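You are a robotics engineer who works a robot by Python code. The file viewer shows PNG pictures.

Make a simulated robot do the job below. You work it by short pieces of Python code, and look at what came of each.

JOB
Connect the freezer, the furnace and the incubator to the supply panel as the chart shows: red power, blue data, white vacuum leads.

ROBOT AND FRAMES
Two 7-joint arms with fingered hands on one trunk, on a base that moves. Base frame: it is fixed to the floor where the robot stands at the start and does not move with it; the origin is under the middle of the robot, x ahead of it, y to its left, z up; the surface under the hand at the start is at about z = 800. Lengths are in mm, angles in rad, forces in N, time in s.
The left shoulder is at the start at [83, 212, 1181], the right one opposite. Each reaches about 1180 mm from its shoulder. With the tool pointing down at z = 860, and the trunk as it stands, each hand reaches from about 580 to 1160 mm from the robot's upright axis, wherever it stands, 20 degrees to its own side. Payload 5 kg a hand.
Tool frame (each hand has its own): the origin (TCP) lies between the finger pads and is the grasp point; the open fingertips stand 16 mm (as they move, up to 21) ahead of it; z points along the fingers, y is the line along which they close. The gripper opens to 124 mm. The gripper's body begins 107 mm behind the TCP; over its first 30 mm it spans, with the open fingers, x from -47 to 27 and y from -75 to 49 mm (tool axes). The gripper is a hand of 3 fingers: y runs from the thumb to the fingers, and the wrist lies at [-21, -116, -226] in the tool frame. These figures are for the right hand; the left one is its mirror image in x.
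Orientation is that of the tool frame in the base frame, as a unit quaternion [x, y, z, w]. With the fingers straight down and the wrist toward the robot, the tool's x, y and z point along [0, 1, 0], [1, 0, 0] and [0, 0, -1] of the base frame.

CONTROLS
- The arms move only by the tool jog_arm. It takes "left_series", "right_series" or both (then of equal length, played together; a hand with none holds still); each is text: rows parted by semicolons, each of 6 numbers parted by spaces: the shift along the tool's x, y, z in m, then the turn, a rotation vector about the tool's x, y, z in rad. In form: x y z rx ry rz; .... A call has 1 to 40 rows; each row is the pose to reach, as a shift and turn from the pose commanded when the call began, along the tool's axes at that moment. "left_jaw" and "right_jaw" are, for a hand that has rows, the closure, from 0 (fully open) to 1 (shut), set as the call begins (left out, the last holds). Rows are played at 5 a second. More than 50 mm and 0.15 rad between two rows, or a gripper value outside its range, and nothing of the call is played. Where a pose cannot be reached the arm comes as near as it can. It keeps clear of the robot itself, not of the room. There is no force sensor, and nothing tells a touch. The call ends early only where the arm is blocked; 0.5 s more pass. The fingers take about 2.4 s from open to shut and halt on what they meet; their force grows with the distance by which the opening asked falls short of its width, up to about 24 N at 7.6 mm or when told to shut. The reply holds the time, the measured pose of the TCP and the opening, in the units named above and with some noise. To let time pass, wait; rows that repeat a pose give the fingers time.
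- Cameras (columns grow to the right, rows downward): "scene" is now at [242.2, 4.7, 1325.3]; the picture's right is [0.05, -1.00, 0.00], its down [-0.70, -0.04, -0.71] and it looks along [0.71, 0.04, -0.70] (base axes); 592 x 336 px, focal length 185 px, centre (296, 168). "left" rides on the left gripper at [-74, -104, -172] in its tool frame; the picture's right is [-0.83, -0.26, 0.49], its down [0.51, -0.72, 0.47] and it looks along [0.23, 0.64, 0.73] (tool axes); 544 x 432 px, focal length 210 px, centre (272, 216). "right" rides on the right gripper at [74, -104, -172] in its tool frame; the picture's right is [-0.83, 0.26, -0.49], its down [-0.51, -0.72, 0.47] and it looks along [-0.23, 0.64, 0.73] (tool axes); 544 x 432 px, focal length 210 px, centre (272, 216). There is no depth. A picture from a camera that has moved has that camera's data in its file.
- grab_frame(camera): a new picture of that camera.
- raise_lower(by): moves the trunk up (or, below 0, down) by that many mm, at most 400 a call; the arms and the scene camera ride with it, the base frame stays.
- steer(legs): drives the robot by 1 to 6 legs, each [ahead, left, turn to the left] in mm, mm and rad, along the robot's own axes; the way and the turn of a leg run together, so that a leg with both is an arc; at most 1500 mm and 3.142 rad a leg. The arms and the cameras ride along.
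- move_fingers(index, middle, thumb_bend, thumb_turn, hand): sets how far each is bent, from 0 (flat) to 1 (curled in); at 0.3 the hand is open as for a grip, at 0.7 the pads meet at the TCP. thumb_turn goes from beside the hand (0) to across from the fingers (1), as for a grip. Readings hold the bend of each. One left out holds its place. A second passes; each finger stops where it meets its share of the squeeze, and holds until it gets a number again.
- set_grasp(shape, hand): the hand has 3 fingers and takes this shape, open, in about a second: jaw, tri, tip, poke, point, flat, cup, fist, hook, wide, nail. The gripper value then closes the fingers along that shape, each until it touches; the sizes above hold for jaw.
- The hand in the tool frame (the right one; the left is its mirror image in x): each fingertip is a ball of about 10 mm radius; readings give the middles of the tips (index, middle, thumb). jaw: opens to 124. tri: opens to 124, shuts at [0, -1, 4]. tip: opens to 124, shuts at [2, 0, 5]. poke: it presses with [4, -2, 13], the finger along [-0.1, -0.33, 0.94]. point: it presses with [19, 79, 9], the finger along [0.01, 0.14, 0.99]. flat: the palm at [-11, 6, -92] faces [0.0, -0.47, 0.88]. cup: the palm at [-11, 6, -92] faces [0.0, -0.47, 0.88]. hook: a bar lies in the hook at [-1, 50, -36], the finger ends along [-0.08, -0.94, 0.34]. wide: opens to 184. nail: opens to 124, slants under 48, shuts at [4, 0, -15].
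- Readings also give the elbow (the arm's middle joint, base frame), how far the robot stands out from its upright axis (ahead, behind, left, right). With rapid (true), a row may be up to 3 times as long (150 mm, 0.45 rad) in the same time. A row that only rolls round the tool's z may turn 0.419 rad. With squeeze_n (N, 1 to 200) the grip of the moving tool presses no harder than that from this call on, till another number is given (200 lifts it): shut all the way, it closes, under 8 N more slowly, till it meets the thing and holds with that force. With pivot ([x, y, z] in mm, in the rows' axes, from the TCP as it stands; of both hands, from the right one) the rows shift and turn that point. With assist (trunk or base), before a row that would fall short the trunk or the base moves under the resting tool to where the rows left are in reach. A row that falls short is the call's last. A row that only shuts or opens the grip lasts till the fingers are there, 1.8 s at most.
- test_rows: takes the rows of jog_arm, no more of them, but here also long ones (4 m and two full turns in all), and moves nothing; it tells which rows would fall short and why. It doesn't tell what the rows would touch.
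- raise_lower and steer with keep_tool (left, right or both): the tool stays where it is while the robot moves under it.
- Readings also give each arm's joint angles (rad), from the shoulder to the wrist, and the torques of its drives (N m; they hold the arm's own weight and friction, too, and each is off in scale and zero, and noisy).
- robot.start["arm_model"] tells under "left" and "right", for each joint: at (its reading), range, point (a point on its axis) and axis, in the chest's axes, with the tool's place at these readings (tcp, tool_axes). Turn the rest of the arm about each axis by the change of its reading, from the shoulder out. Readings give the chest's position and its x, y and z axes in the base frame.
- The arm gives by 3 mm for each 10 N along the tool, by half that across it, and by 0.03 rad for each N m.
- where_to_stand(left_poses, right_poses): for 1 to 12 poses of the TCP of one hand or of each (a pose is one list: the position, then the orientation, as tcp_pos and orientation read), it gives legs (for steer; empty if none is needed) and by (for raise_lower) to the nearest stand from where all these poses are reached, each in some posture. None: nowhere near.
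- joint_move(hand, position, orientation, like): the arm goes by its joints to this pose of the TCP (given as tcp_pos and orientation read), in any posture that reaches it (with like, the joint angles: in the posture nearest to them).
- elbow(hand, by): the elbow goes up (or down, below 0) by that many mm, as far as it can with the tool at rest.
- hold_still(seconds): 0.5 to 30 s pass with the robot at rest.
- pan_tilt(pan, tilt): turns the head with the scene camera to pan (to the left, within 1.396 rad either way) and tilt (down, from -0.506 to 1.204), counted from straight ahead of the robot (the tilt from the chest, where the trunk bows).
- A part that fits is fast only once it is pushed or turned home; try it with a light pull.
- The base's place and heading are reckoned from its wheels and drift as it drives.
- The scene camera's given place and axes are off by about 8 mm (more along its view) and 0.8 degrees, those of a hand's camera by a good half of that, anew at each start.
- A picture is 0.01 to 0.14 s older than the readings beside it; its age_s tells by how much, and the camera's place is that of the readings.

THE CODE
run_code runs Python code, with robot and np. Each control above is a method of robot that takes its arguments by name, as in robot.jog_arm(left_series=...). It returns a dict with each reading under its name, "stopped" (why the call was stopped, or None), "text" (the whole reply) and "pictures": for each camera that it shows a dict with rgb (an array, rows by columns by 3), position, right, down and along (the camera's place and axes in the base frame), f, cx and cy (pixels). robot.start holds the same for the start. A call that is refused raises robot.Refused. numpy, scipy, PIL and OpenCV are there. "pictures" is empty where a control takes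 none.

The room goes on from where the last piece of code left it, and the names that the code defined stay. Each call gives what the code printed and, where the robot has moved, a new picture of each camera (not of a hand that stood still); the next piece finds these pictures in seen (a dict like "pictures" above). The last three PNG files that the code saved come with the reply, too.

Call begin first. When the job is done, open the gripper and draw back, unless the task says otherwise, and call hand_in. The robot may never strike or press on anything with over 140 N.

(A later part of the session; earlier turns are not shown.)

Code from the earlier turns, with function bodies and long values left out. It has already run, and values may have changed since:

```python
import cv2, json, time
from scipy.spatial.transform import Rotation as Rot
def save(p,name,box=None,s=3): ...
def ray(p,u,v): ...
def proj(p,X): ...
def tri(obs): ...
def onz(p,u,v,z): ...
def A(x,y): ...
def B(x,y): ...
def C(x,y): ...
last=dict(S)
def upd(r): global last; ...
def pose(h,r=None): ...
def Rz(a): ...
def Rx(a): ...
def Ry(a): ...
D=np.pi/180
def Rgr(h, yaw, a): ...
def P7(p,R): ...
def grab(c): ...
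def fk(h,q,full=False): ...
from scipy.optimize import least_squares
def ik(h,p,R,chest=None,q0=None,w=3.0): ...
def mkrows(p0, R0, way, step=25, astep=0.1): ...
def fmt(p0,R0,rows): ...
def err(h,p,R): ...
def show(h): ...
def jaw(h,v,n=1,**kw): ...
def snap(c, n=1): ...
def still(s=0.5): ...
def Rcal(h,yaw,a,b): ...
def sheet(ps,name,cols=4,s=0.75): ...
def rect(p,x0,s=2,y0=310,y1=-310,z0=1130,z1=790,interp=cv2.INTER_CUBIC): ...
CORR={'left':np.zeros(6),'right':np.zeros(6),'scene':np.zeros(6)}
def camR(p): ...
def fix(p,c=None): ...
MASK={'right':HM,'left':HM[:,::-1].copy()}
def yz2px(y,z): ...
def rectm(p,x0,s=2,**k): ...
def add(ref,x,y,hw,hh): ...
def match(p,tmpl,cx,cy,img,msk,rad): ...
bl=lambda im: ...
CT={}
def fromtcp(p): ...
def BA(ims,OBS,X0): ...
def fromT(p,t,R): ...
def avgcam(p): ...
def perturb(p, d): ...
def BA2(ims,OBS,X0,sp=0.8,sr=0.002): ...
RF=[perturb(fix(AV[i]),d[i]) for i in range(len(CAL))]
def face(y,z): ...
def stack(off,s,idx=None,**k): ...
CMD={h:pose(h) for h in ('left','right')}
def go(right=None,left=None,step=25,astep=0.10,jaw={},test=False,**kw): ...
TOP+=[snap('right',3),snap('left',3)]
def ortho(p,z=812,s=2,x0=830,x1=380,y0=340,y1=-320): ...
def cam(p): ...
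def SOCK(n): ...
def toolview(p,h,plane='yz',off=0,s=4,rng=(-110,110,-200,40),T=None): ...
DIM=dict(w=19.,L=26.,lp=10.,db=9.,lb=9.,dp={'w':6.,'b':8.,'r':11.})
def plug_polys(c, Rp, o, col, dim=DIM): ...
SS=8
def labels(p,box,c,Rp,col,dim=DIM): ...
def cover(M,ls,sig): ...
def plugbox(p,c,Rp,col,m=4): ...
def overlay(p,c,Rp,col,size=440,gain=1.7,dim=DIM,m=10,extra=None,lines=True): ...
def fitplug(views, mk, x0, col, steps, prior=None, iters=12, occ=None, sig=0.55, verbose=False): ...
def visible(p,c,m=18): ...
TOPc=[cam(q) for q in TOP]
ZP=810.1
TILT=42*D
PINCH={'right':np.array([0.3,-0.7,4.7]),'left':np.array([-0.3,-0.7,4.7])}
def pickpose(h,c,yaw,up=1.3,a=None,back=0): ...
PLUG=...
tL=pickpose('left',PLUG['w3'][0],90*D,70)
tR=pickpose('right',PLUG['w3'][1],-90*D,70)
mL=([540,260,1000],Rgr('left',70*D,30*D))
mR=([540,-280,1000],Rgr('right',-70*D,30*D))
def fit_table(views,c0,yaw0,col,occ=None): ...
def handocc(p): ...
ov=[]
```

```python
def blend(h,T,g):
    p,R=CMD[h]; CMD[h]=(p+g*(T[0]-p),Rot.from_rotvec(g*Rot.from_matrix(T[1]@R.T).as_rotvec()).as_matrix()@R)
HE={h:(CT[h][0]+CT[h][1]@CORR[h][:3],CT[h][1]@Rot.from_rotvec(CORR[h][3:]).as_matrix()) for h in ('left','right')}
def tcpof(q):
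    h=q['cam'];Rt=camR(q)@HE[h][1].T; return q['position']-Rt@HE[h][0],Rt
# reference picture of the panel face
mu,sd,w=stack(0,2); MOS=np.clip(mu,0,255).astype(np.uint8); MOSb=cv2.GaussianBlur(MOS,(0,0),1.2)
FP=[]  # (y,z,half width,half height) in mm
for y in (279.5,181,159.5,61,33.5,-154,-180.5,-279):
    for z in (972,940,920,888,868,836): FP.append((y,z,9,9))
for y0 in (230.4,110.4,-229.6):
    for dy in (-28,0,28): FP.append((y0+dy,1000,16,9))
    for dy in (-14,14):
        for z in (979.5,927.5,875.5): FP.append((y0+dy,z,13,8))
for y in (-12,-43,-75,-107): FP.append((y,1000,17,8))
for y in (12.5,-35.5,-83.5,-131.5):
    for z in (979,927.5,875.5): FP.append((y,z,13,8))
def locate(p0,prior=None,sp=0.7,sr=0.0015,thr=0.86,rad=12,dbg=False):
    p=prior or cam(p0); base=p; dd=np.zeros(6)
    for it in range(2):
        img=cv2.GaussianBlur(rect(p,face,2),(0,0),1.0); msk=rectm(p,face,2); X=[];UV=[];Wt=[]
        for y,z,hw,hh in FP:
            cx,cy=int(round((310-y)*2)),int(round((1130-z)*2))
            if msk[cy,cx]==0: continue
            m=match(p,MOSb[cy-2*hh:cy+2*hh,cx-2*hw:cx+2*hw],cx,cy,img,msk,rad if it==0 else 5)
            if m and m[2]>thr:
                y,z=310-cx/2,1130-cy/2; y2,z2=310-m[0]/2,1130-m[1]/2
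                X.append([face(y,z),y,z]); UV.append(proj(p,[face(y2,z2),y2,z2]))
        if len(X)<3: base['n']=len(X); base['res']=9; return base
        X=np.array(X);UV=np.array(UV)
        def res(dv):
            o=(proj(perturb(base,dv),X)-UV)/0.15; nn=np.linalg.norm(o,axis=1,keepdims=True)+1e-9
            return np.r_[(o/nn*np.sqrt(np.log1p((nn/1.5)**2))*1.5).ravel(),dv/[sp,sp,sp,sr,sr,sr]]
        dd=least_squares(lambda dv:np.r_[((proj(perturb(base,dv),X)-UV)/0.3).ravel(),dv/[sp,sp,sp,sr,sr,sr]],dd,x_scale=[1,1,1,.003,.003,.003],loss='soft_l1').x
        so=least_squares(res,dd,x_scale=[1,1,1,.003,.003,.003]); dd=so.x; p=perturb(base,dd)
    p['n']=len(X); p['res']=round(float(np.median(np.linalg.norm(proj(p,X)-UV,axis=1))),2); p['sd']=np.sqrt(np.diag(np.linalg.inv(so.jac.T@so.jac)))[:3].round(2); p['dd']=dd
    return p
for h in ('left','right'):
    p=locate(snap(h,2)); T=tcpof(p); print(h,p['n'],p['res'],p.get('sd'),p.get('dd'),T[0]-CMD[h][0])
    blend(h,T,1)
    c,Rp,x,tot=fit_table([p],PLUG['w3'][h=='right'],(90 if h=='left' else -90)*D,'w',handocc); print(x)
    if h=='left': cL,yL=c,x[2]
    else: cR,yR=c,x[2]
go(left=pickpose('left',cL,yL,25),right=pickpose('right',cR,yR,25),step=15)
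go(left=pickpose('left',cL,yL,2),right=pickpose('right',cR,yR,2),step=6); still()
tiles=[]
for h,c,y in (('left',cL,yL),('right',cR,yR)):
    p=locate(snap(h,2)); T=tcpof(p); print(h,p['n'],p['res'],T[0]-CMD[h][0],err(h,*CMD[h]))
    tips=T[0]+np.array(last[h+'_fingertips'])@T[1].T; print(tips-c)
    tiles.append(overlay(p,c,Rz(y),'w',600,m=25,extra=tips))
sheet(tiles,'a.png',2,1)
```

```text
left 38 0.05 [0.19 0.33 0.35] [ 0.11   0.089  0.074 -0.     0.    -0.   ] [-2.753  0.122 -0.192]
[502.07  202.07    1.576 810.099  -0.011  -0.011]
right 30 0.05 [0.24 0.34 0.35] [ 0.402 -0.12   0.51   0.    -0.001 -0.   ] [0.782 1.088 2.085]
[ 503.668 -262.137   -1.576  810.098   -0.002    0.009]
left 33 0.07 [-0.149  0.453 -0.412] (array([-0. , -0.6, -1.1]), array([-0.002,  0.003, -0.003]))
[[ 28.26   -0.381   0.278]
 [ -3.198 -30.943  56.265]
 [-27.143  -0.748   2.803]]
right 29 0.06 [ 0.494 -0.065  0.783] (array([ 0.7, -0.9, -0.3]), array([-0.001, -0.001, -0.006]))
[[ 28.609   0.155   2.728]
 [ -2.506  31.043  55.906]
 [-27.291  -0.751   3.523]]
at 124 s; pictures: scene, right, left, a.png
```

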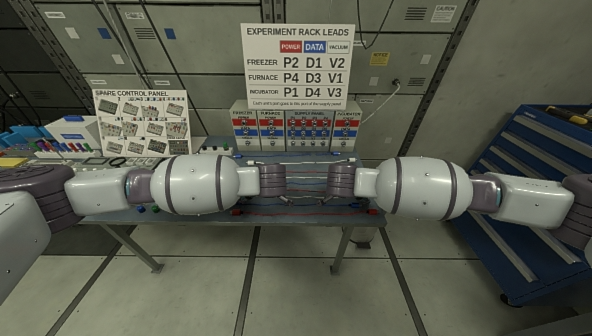

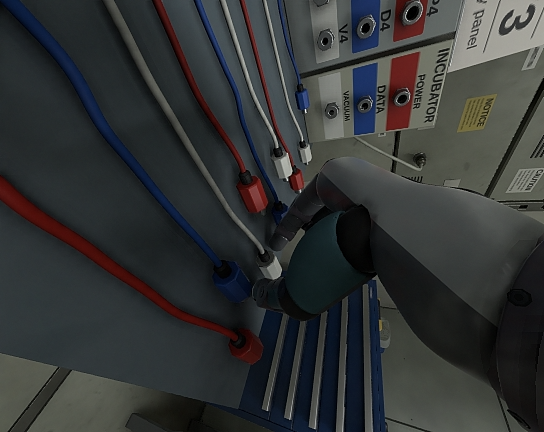

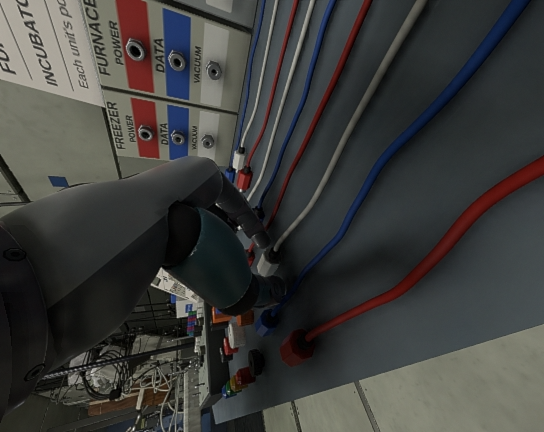

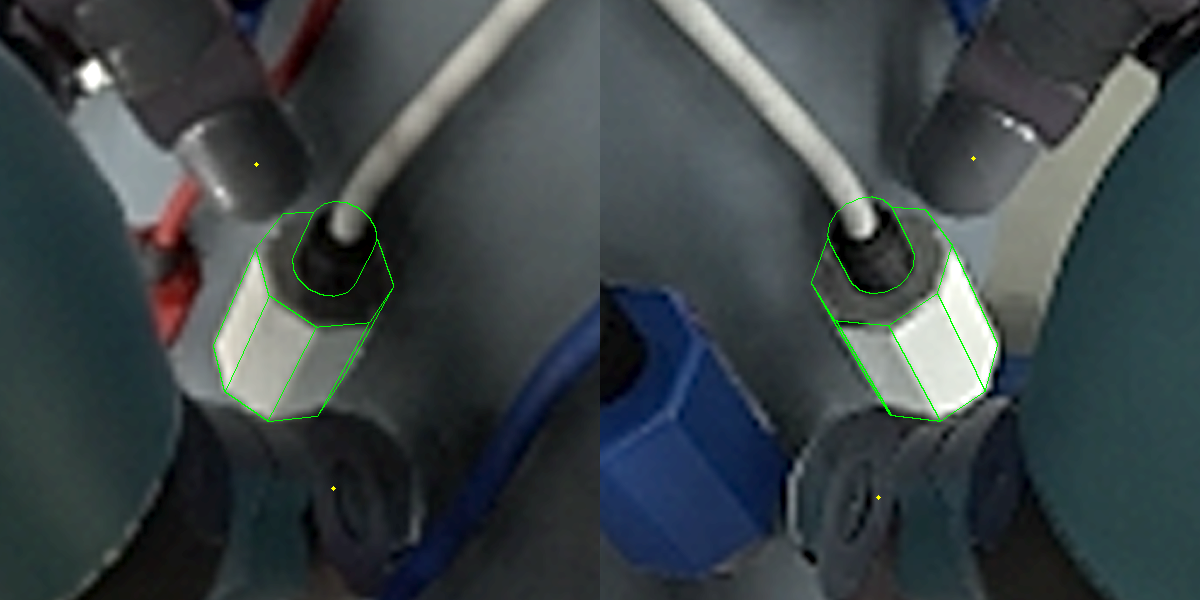

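```python
def rel(step=10,jaw={},**d):
    kw={k:d.pop(k) for k in list(d) if k not in ('left','right')}
    return go(**{h:(CMD[h][0]+np.array(v,float),CMD[h][1]) for h,v in d.items()},step=step,jaw=jaw,**kw)
def grip(**v):
    kw={k:v.pop(k) for k in list(v) if k not in ('left','right')}
    a={}
    for h,j in v.items(): a[h+'_series']='0 0 0 0 0 0'; a[h+'_jaw']=j
    return upd(robot.jog_arm(**a,**kw))
rel(left=[0,0,0.6],right=[0,0,-0.8])
grip(left=1.0,right=1.0); still(1)
for h in ('left','right'): print(h,last[h+'_opening'],last[h+'_fingertips'],last[h+'_bend'])
tiles=[]
for h,c,y in (('left',cL,yL),('right',cR,yR)):
    p=locate(snap(h,2)); tiles.append(overlay(p,c,Rz(y),'w',450,m=15))
rel(left=[0,-4,25],right=[0,4,25],step=8); still()
for h,c,y,sg in (('left',cL,yL,-1),('right',cR,yR,1)):
    print(h,last[h+'_opening'],last[h+'_fingertips'])
    p=locate(snap(h,2)); tiles.append(overlay(p,c+[0,4*sg,25],Rz(y),'w',450,m=15))
sheet(tiles,'a.png',2,1)
```

```text
left 18.0 [[-2.5, 17.9, 3.6], [12.5, -3.8, -71.1], [-0.4, -14.9, 3.0]] [0.65, 1.0, 0.66, 1.0]
right 10.5 [[6.3, 16.3, 5.6], [-13.0, -3.1, -70.2], [-5.6, -15.7, 2.2]] [0.65, 1.0, 0.66, 1.0]
left 18.0 [[-2.5, 17.9, 3.6], [12.5, -3.8, -71.1], [-0.4, -14.9, 3.0]]
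right 11.1 [[2.7, 14.9, 6.2], [-12.6, -2.4, -71.4], [-9.4, -16.6, 1.6]]
at 131 s; pictures: scene, right, left, a.png
```

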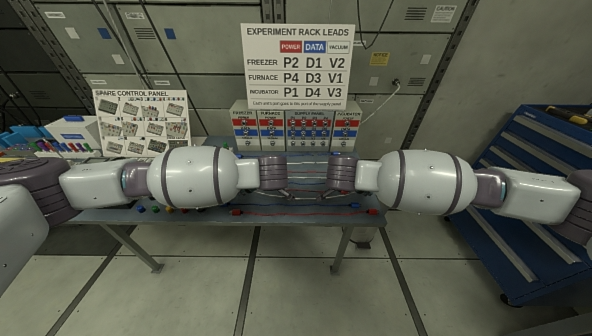

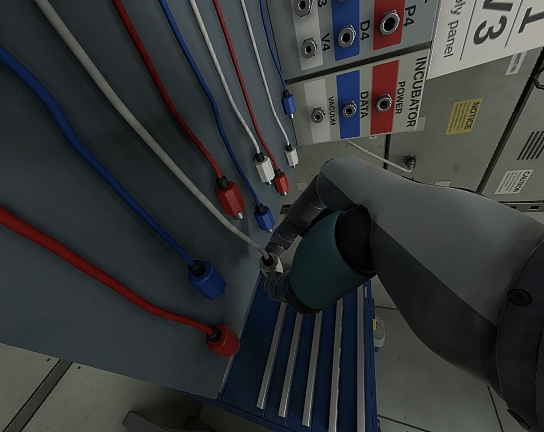

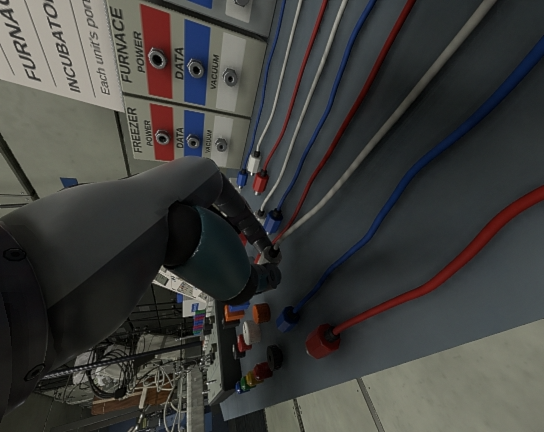

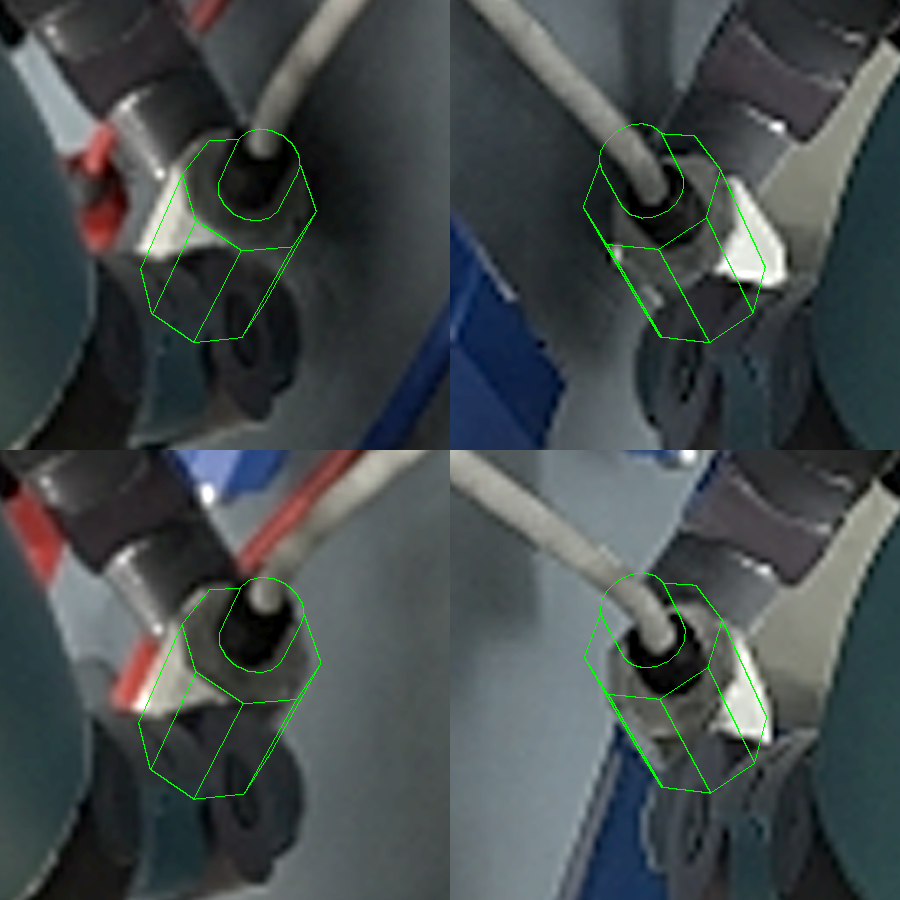

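```python
still(2)
for h in ('left','right'): print(h,last[h+'_opening'],last[h+'_fingertips'])
rel(left=[0,4,-24.5],right=[0,-4,-24],step=8)
grip(left=0.72,right=0.72); still()
rel(left=[0,0,40],right=[0,0,40],step=10); still()
def look(h,c0,yaw0,col):
    p=locate(snap(h,2)); T=tcpof(p); blend(h,T,1 if p['n']>8 else 0.5)
    c,Rp,x,tot=fit_table([p],c0,yaw0,col,handocc); print(h,'n',p['n'],p['res'],'plug',c.round(1),'yaw',round(x[2]/D,1),tot)
    return c,x[2],overlay(p,c,Rp,col,300)
cL,yL,oL=look('left',cL,yL,'w'); cR,yR,oR=look('right',cR,yR,'w')
sheet([oL,oR],'a.png',2,1)
for h in ('left','right'): print(h,last[h+'_opening'],last[h+'_fingertips'])
```

```text
left 18.0 [[-2.5, 17.9, 3.6], [12.5, -3.8, -71.1], [-0.4, -14.9, 3.0]]
right 11.1 [[2.7, 14.9, 6.2], [-12.6, -2.4, -71.4], [-9.4, -16.6, 1.6]]
left n 34 0.05 plug [502.9 200.8 810.1] yaw 90.6 [6.7]
right n 29 0.06 plug [ 500.7 -263.6  810.1] yaw -86.1 [12.3]
left 38.4 [[-0.7, 26.1, 5.3], [12.4, -3.6, -57.5], [-0.5, -28.0, 3.0]]
right 35.5 [[1.3, 26.3, 4.9], [-13.1, -4.5, -57.3], [-0.6, -28.1, 3.3]]
at 138 s; pictures: scene, right, left, a.png
```

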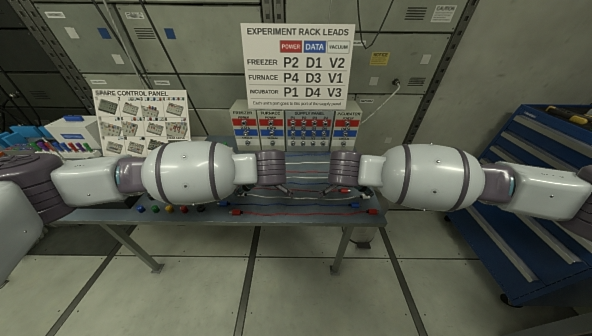

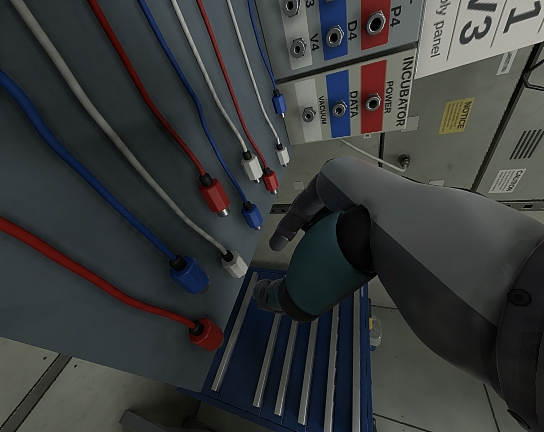

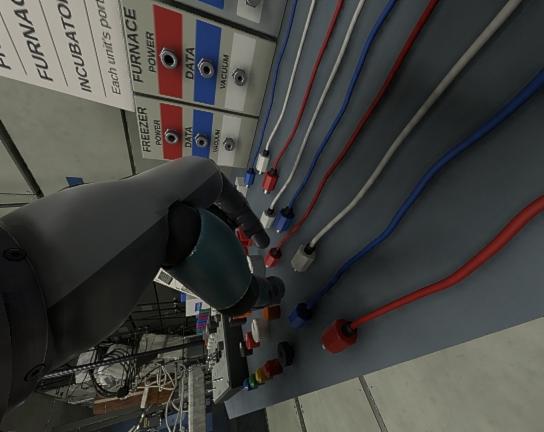

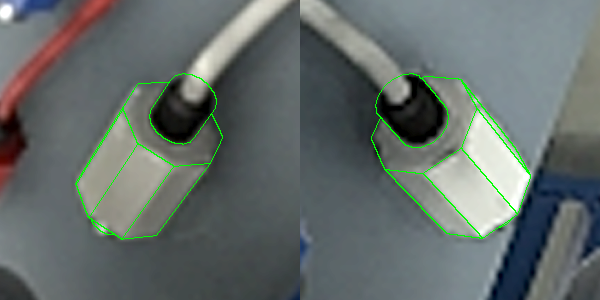

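```python
def descend(d):
    go(**{h:pickpose(h,c,y,12) for h,(c,y) in d.items()},step=15)
    T={}
    for h,(c,y) in d.items():
        tips=np.array(last[h+'_fingertips']); PINCH[h]=np.array([(tips[0,0]+tips[2,0])/2*0.5,0,4.2])
        T[h]=pickpose(h,c,y,1.6)
    go(**T,step=5)
descend({'left':(cL,yL),'right':(cR,yR)})
grip(left=1.0,right=1.0,squeeze_n=10); still(1)
for h in ('left','right'): print(h,last[h+'_opening'],last[h+'_fingertips'],last[h+'_bend'])
rel(left=[0,-4,25],right=[0,4,25],step=8); still()
tiles=[]
for h,c,y,sg in (('left',cL,yL,-1),('right',cR,yR,1)):
    print(h,last[h+'_opening'],last[h+'_fingertips'])
    p=locate(snap(h,2)); tiles.append(overlay(p,c+[0,4*sg,25],Rz(y),'w',450,m=15))
sheet(tiles,'a.png',2,1)
```

```text
left 11.3 [[-1.3, 15.5, 6.3], [12.2, -4.2, -70.1], [0.8, -18.9, 3.1]] [0.64, 1.0, 0.65, 1.0]
right 11.4 [[2.3, 18.0, 6.2], [-11.6, -3.4, -70.8], [0.9, -15.7, 3.2]] [0.62, 1.0, 0.66, 1.0]
left 12.1 [[-1.3, 15.5, 6.3], [12.8, -4.2, -68.1], [-0.1, -19.2, 4.1]]
right 12.3 [[3.6, 17.3, 6.6], [-11.9, -2.3, -68.9], [-0.5, -18.8, 3.9]]
at 145 s; pictures: scene, right, left, a.png
```

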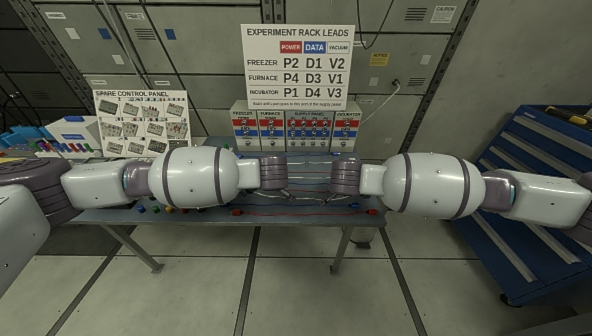

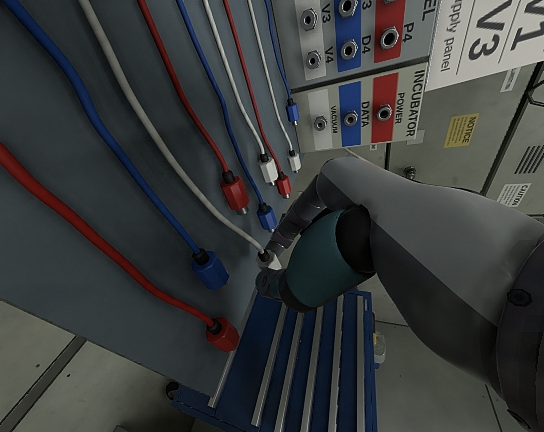

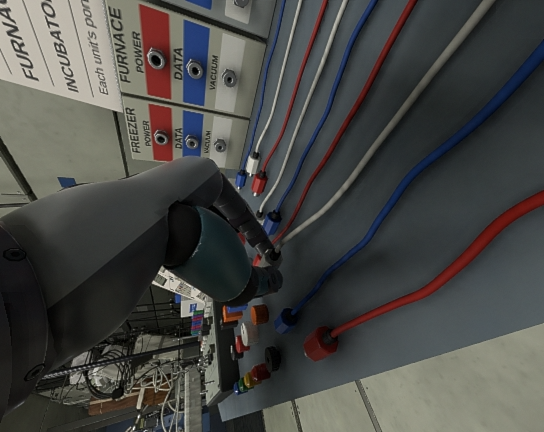

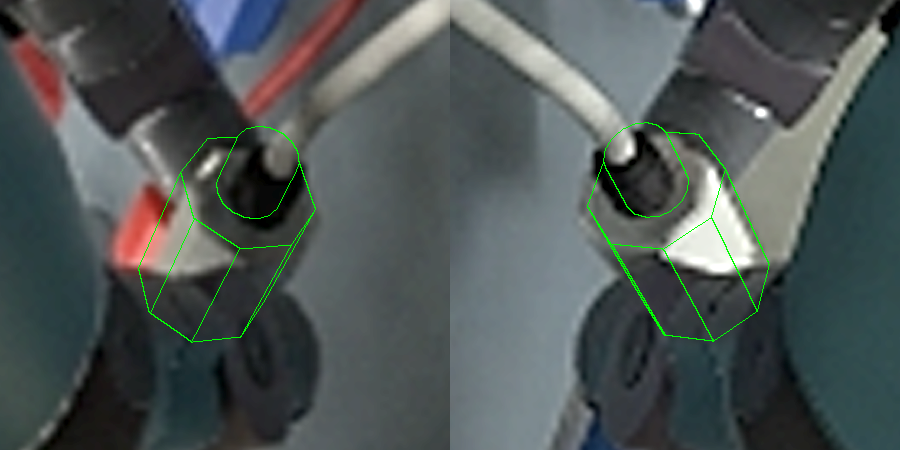

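```python
def T_(h,p,yaw,a=None,roll=0): return (np.array(p,float),Rz(yaw*D)@Rx(roll*D)@Rgr(h,0,TILT if a is None else a*D))
go(left=[T_('left',[510,185,900],85),T_('left',[560,140,970],45),T_('left',[640,90,1000],0)],
   right=[T_('right',[510,-240,900],-85),T_('right',[560,-180,970],-45),T_('right',[640,-90,1000],0)],step=20,astep=0.07); still(1)
for h in ('left','right'): print(h,last[h+'_opening'],last[h+'_fingertips'])
def nominal(h,T=None):
    t,R=T or CMD[h]; tips=np.array(last[h+'_fingertips']); c=(tips[0]+tips[2])/2
    Rl=Rgr(h,0,TILT).T
    return t+R@(c+Rl@[0,0,-1.]),R@Rl
V={h:locate(snap(h,3)) for h in ('left','right')}
for h in V: print(h,V[h]['n'],V[h]['res']); blend(h,tcpof(V[h]),1)
sheet([overlay(V[k],*nominal(h),'w',450,m=12) for h in V for k in V],'a.png',2,1)
```

```text
left 10.7 [[-1.3, 15.5, 6.3], [12.5, -3.2, -68.4], [-0.1, -19.2, 4.1]]
right 10.7 [[2.2, 18.1, 6.0], [-11.8, -2.8, -68.1], [0.3, -18.4, 3.1]]
left 28 0.09
right 25 0.07
at 152 s; pictures: scene, right, left, a.png
```

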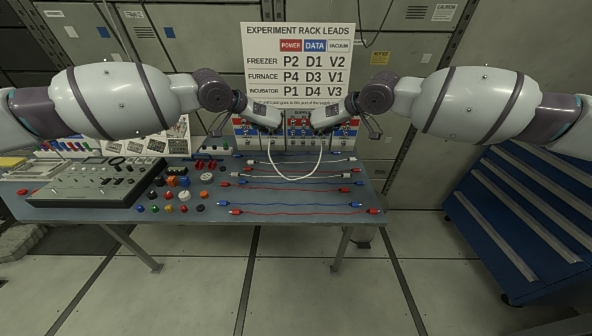

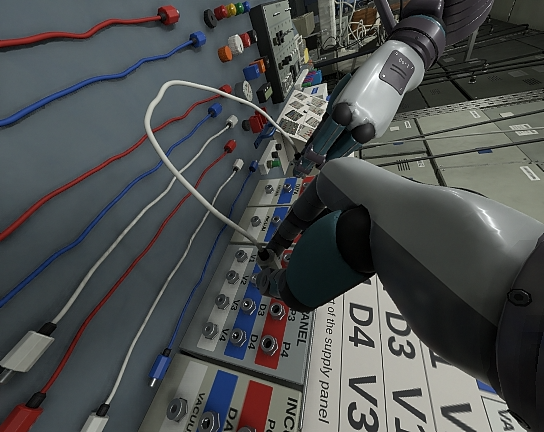

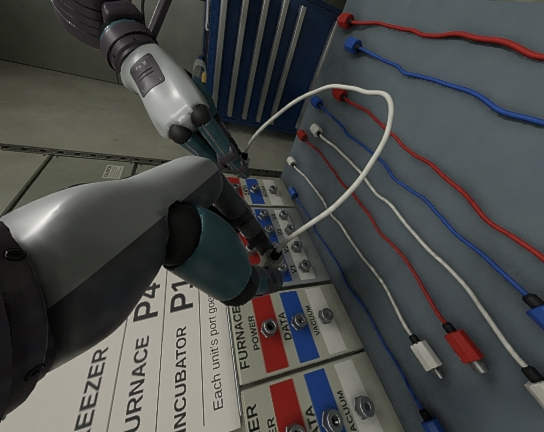

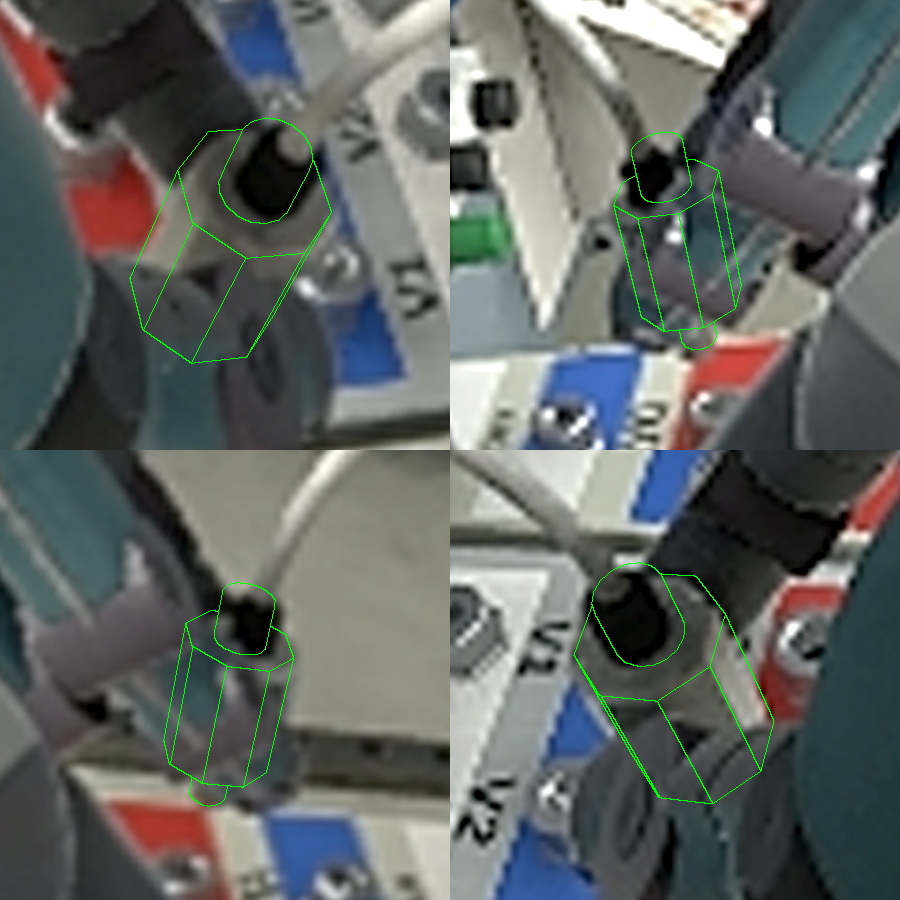

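```python
V0=V
tL=T_('left',[720,90,1000],0); tR=T_('right',[570,-10,985],60)
go(left=tL,right=[T_('right',[570,-90,990],30),tR],test=True)
go(left=tL,right=[T_('right',[570,-90,990],30),tR],step=20,astep=0.07); still(1)
for h in ('left','right'): print(h,last[h+'_opening'],last[h+'_fingertips'])
V1={h:locate(snap(h,3)) for h in ('left','right')}
for h in V1: print(h,V1[h]['n'],V1[h]['res'],V1[h].get('sd')); blend(h,tcpof(V1[h]),1)
sheet([overlay(V1[k],*nominal(h),'w',450,m=12) for h in V1 for k in V1],'a.png',2,1)
```

```text
every row is in reach
left fingertips at the last pose, as now bent (base frame): [[722.0, 74.0, 994.0], [683.0, 93.0, 1059.0], [722.0, 109.0, 997.0]]
right fingertips at the last pose, as now bent (base frame): [[556.0, 1.0, 979.0], [554.0, -43.0, 1043.0], [586.0, -18.0, 982.0]]
left 12.5 [[-1.3, 15.5, 6.3], [12.5, -3.2, -68.4], [-0.8, -18.5, 2.7]]
right 12.8 [[2.2, 18.1, 6.0], [-11.8, -2.8, -68.1], [0.3, -18.4, 3.1]]
left 37 0.11 [0.23 0.08 0.13]
right 16 0.12 [0.39 0.46 0.37]
at 157 s; pictures: scene, right, left, a.png
```

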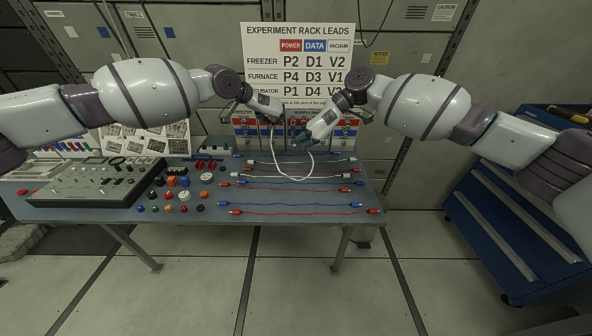

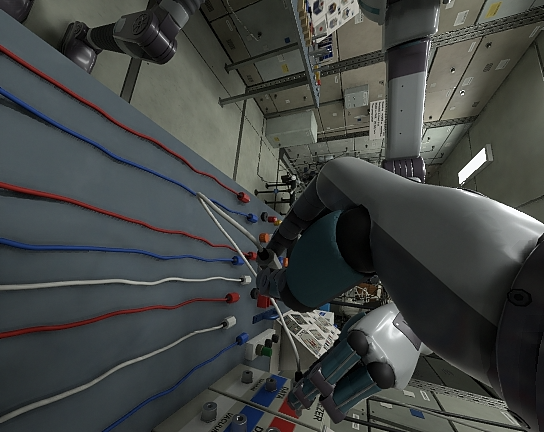

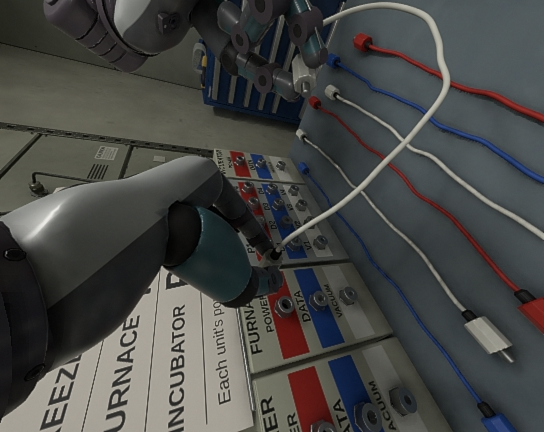

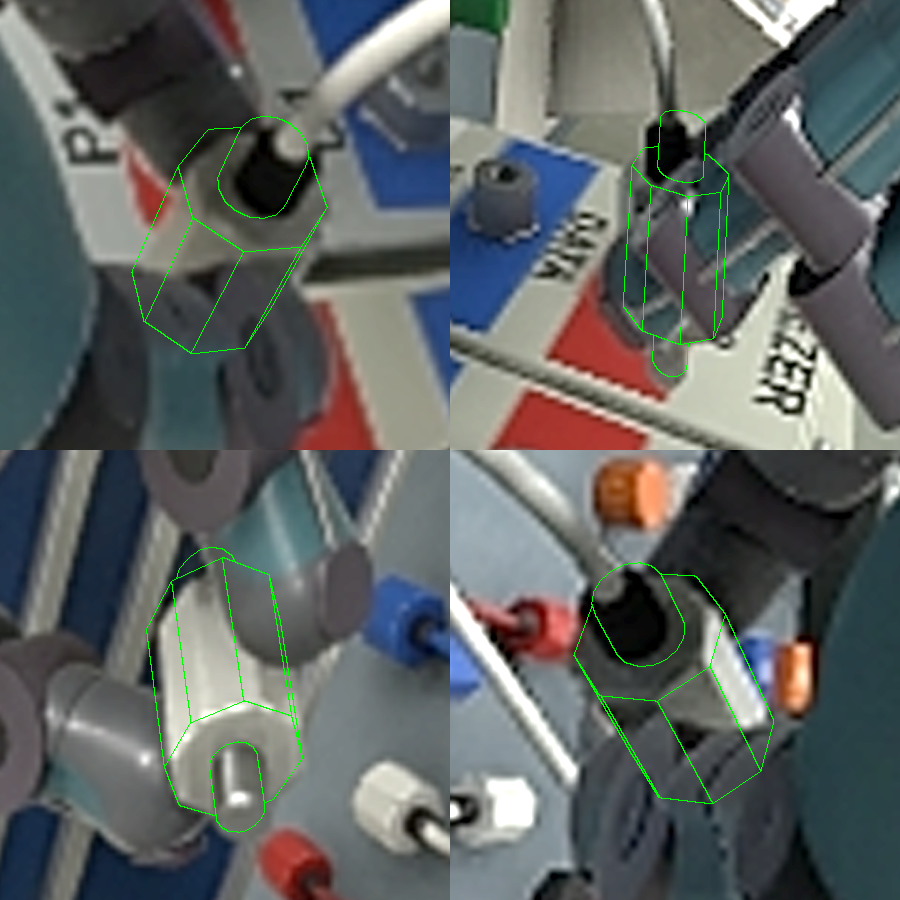

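```python
def place(cl,cr,yl=90,yr=-90,hi=70):
    cl=np.array(cl,float);cr=np.array(cr,float);u=(cl-cr)/np.linalg.norm(cl-cr)
    go(left=pickpose('left',cl-u*6,yl*D,hi),right=pickpose('right',cr+u*6,yr*D,hi),step=18,astep=0.07); still(0.6)
    go(left=pickpose('left',cl,yl*D,25),right=pickpose('right',cr,yr*D,25),step=10); still(0.6)
def setdown(cl,cr,yl=90,yr=-90):
    go(left=pickpose('left',cl,yl*D,2.2),right=pickpose('right',cr,yr*D,2.2),step=6)
    grip(left=0.76,right=0.76); still()
    rel(left=[0,0,20],right=[0,0,20],step=7); rel(left=[0,0,40],right=[0,0,40],step=20)
go(left=[T_('left',[640,130,1000],0),T_('left',[640,180,980],45),T_('left',[660,235,930],85)],
   right=[T_('right',[600,-90,1000],10),T_('right',[630,-140,980],-45),T_('right',[665,-185,930],-85)],step=20,astep=0.07)
place((671,256),(678,-207))
for h in ('left','right'): print(h,last[h+'_opening'],last[h+'_fingertips'],err(h,*CMD[h]))
```

```text
left 11.8 [[-1.3, 15.5, 6.3], [12.5, -3.2, -68.4], [0.8, -19.0, 3.7]] (array([1.4, 0. , 0.1]), array([-0.   ,  0.   ,  0.003]))
right 12.8 [[2.2, 18.1, 6.0], [-12.2, -2.8, -68.9], [-0.2, -17.9, 3.1]] (array([-0.2, -0.3, -1.2]), array([ 0.   ,  0.002, -0.007]))
at 169 s; pictures: scene, right, left
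```

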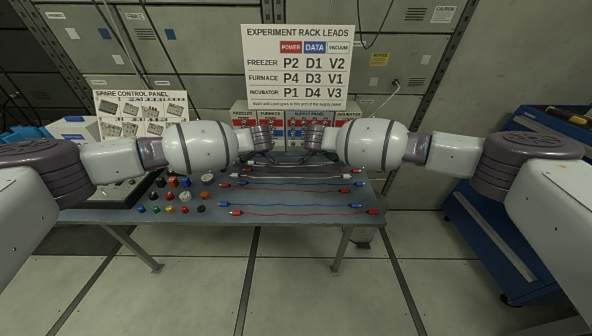

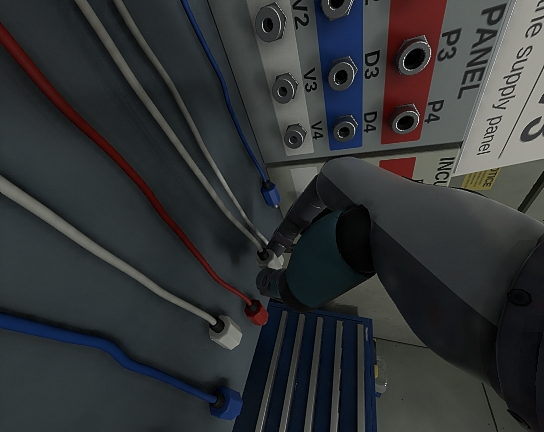

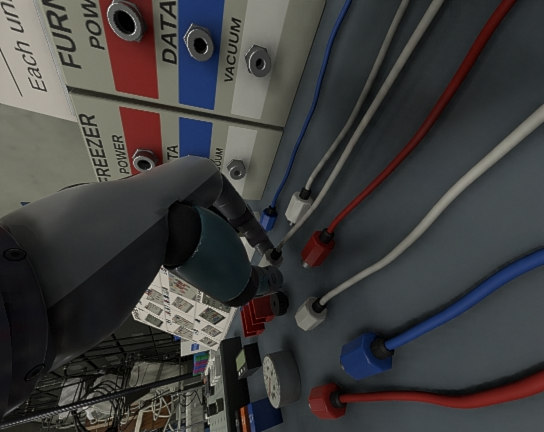

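```python
go(left=pickpose('left',(681,256),90*D,25),right=pickpose('right',(678,-207),-90*D,25),step=5); still(0.6)
setdown((681,256),(678,-207))
PLUG['w3']=((681,256),(678,-207))
def hover(name,yl=90,yr=-90,up=60,j=0.75):
    cl,cr=PLUG[name]
    go(left=pickpose('left',cl,yl*D,up),right=pickpose('right',cr,yr*D,up),step=20,astep=0.08,jaw={'left':j,'right':j}); still()
    a=look('left',np.r_[cl[:2],ZP],yl*D,name[0]); b=look('right',np.r_[cr[:2],ZP],yr*D,name[0])
    sheet([a[2],b[2]],'a.png',2,1)
    print(last['left_opening'],last['right_opening'])
    return {'left':a[:2],'right':b[:2]}
G=hover('r1')
```

```text
left n 26 0.07 plug [647.1 204.3 810.1] yaw 88.5 [8.9]
right n 21 0.06 plug [ 647.5 -260.5  810.1] yaw -83.9 [6.6]
30.4 32.2
at 178 s; pictures: scene, right, left, a.png
```

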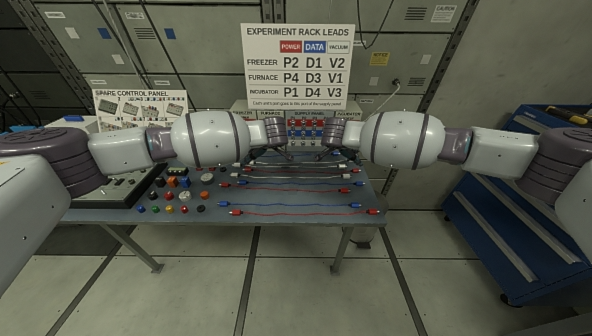

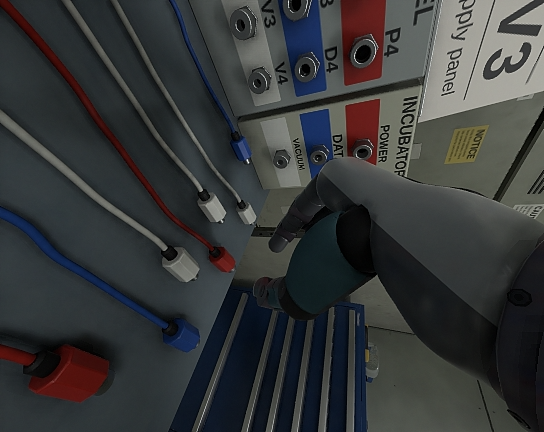

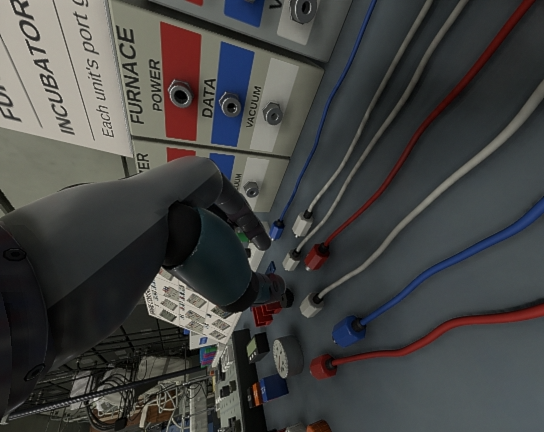

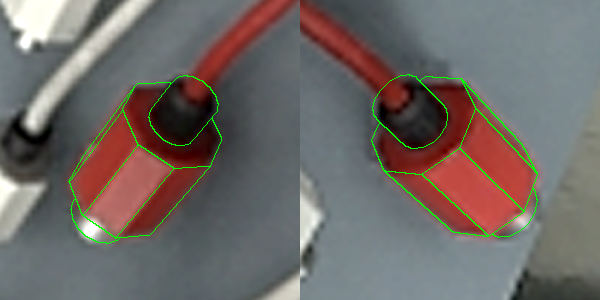

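```python
G['right']=(G['right'][0],-87*D)
def pick(G,f=10):
    descend(G)
    grip(**{h:1.0 for h in G},squeeze_n=f); still(0.7)
    rel(**{h:-4*Rz(G[h][1])[:,0]+[0,0,25] for h in G},step=8)
    for h in G: print(h,last[h+'_opening'],last[h+'_fingertips'])
pick(G)
rel(left=[0,-2,45],right=[0,2,45],step=15)
place((502,202),(503,-262))
```

```text
left 2.4 [[-2.1, 16.8, 7.1], [12.9, -3.4, -69.4], [1.1, -19.2, 5.3]]
right 13.4 [[1.9, 16.6, 6.3], [-12.7, -3.4, -68.4], [0.0, -18.1, 3.3]]
at 191 s; pictures: scene, right, left
```

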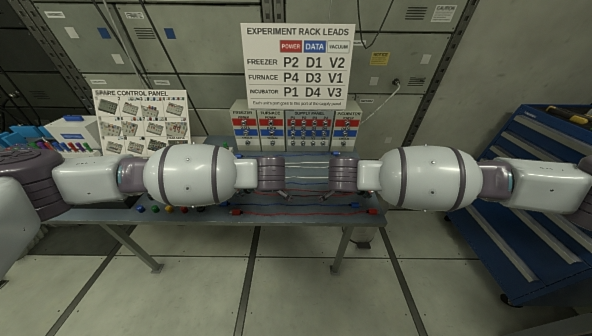

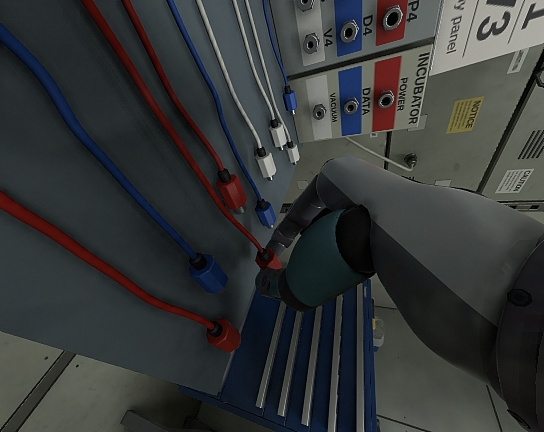

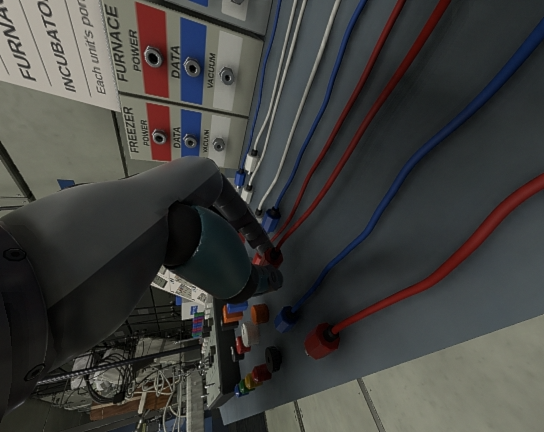

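```python
setdown((502,202),(503,-262)); PLUG['r1']=((502,202),(503,-262))
G=hover('w2')
pick(G)
rel(left=[0,-2,45],right=[0,2,45],step=15)
place((647,204),(646,-261))
```

```text
left n 24 0.06 plug [611.  251.9 810.1] yaw 90.0 [7.3]
right n 20 0.06 plug [ 611.2 -212.8  810.1] yaw -90.6 [9.3]
30.2 29.7
left 14.5 [[-2.0, 16.9, 5.0], [12.1, -3.6, -68.3], [-0.1, -18.9, 3.7]]
right 12.3 [[2.7, 17.2, 6.3], [-12.2, -4.4, -69.2], [-0.1, -18.7, 3.9]]
at 211 s; pictures: scene, right, left, a.png
```

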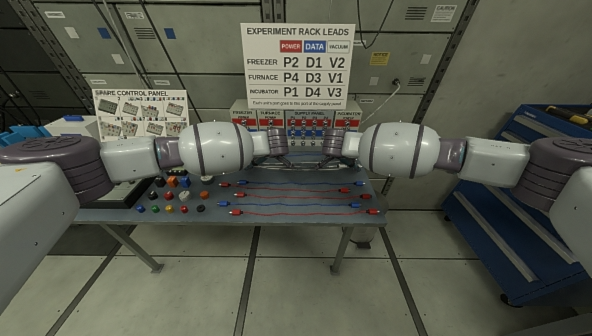

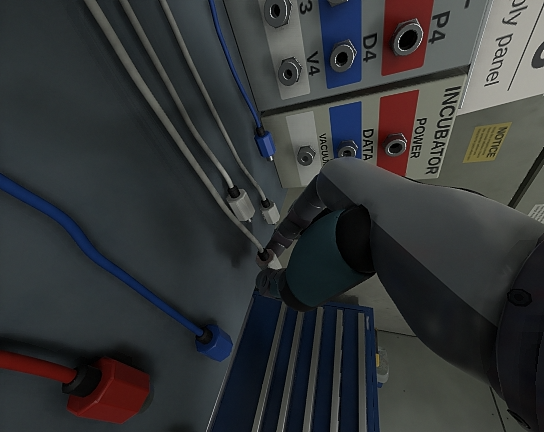

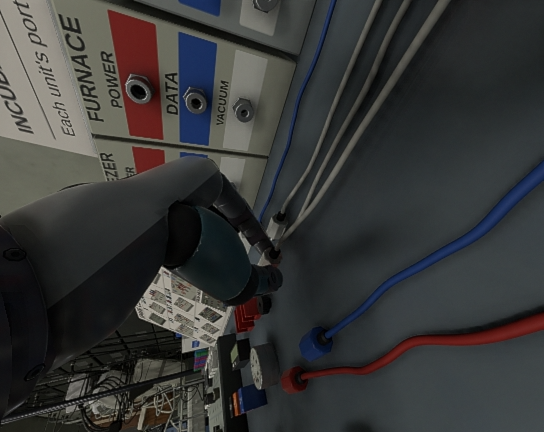

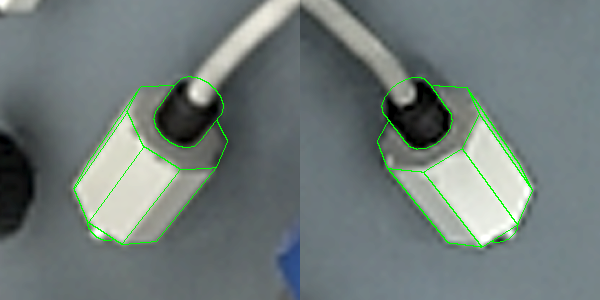

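```python
setdown((646,204),(644,-261)); PLUG['w2']=((646,204),(644,-261))
def survey(x=560,z=1000,y=200):
    go(left=T_('left',[x,y+20,z],80,10),right=T_('right',[x,-y-20,z],-80,10),step=25,astep=0.1); still()
    a=locate(snap('left',2));b=locate(snap('right',2))
    for q in (a,b): blend(q['cam'],tcpof(q),1 if q['n']>8 else .5)
    o1=ortho(a,810);o2=ortho(b,810); m=660
    o=np.hstack([o1[:,:m],o2[:,m:]]); o=np.clip(o*1.4,0,255).astype(np.uint8)
    for X in range(400,830,50):
        cv2.putText(o,str(X),(m-18,int((830-X)*2)+5),0,0.45,(255,255,0),1)
        for Y in range(-300,340,50): cv2.circle(o,(int((340-Y)*2),int((830-X)*2)),2,(255,255,0),-1)
    for Y in range(-300,340,100): cv2.putText(o,str(Y),(int((340-Y)*2)-15,890),0,0.45,(255,255,0),1)
    save(o,'map.png',s=1); return a,b
rel(left=[-30,0,60],right=[-30,0,60],step=25)
SV=survey(590,1020,250)
```

```text
at 222 s; pictures: scene, right, left, map.png
```

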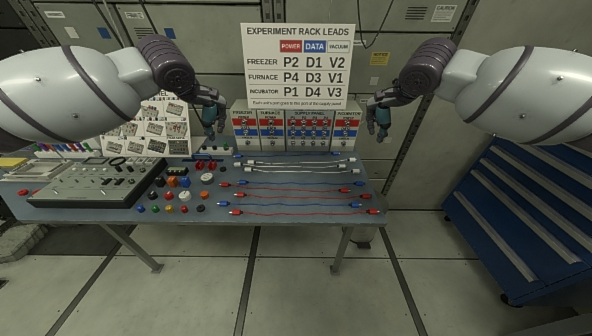

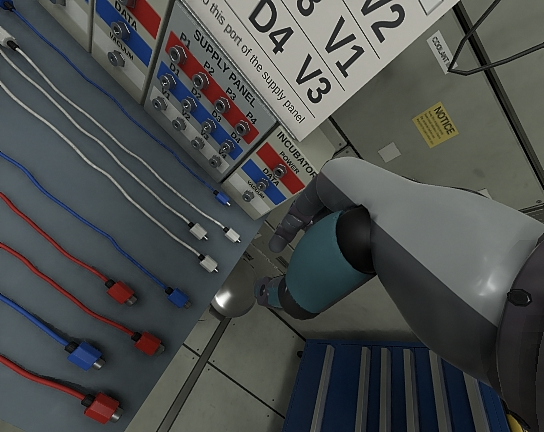

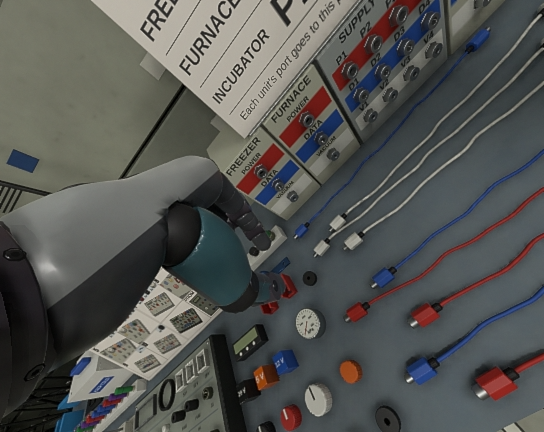

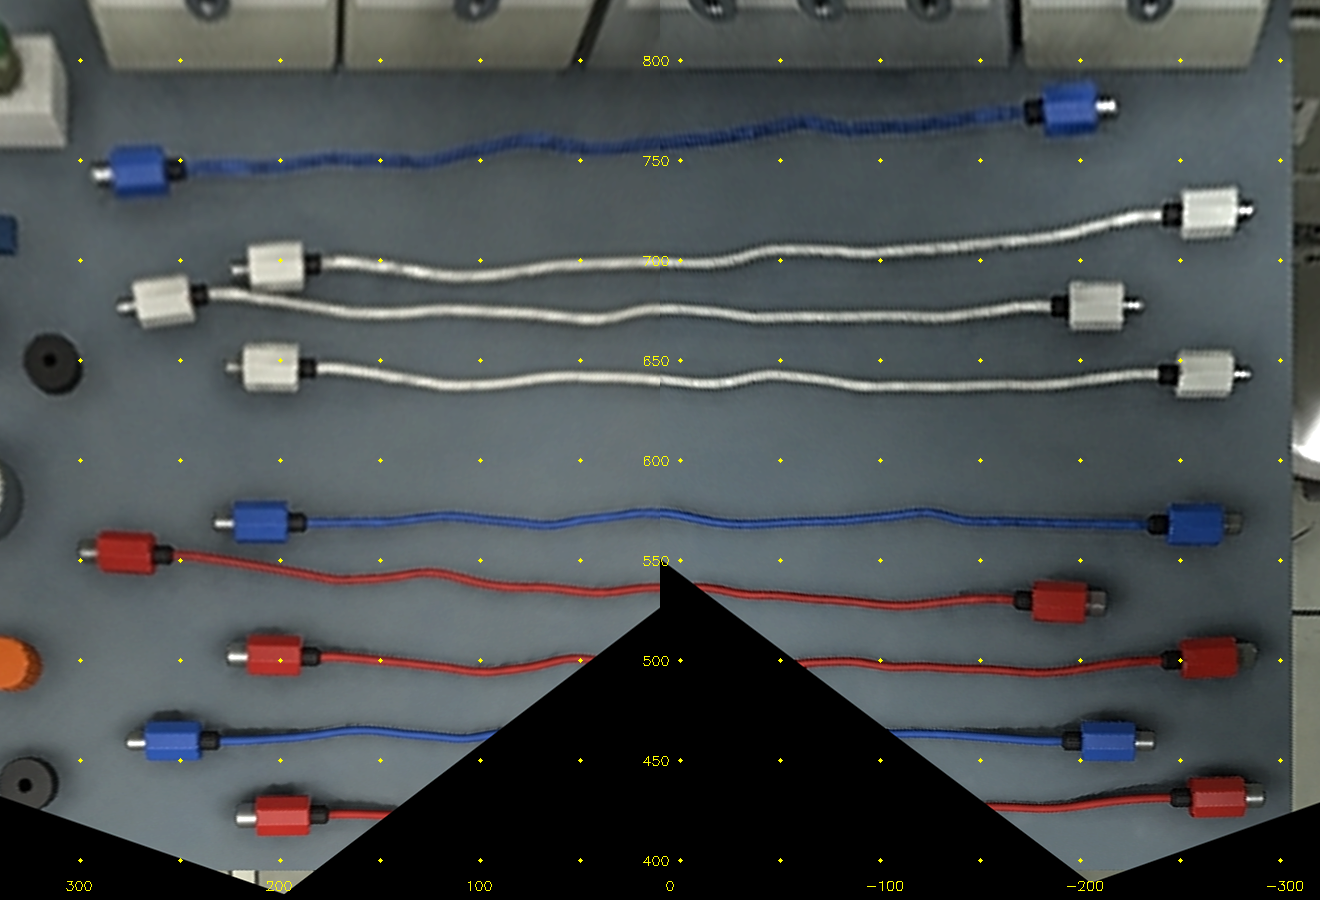

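```python
go(left=T_('left',[560,290,1020],60,20),right=T_('right',[640,-200,960],0,38))
upd(robot.set_grasp(shape='poke',hand='right')); still()
tips=np.array(last['right_fingertips']); print(tips)
p=locate(snap('right',2)); print(p['n'],p['res'],tcpof(p)[0]-CMD['right'][0]); blend('right',tcpof(p),1)
Rk=Rgr('right',0,38*D)
def ballpose(b): return (np.array(b,float)-Rk@tips[0],Rk)
go(right=ballpose([745,-165,868]),step=15); go(right=ballpose([770,-165,836]),step=8); still()
p=locate(snap('right',2)); T=tcpof(p); print(p['n'],p['res'],T[0]-CMD['right'][0], T[0]+np.array(last['right_fingertips'])@T[1].T); blend('right',T,1)
save(p,'a.png',(150,130,400,380),4)
```

```text
[[  4.4   0.6   3.7]
 [-12.8  -3.8 -57. ]
 [  9.8  -5.6 -47.4]]
20 0.05 [-0.339  0.575  0.78 ]
20 0.16 [ 0.196  0.864 -0.023] [[ 769.513 -164.312  835.065]
 [ 746.386 -168.798  894.383]
 [ 734.069 -169.042  875.875]]
at 232 s; pictures: scene, right, left, a.png
```

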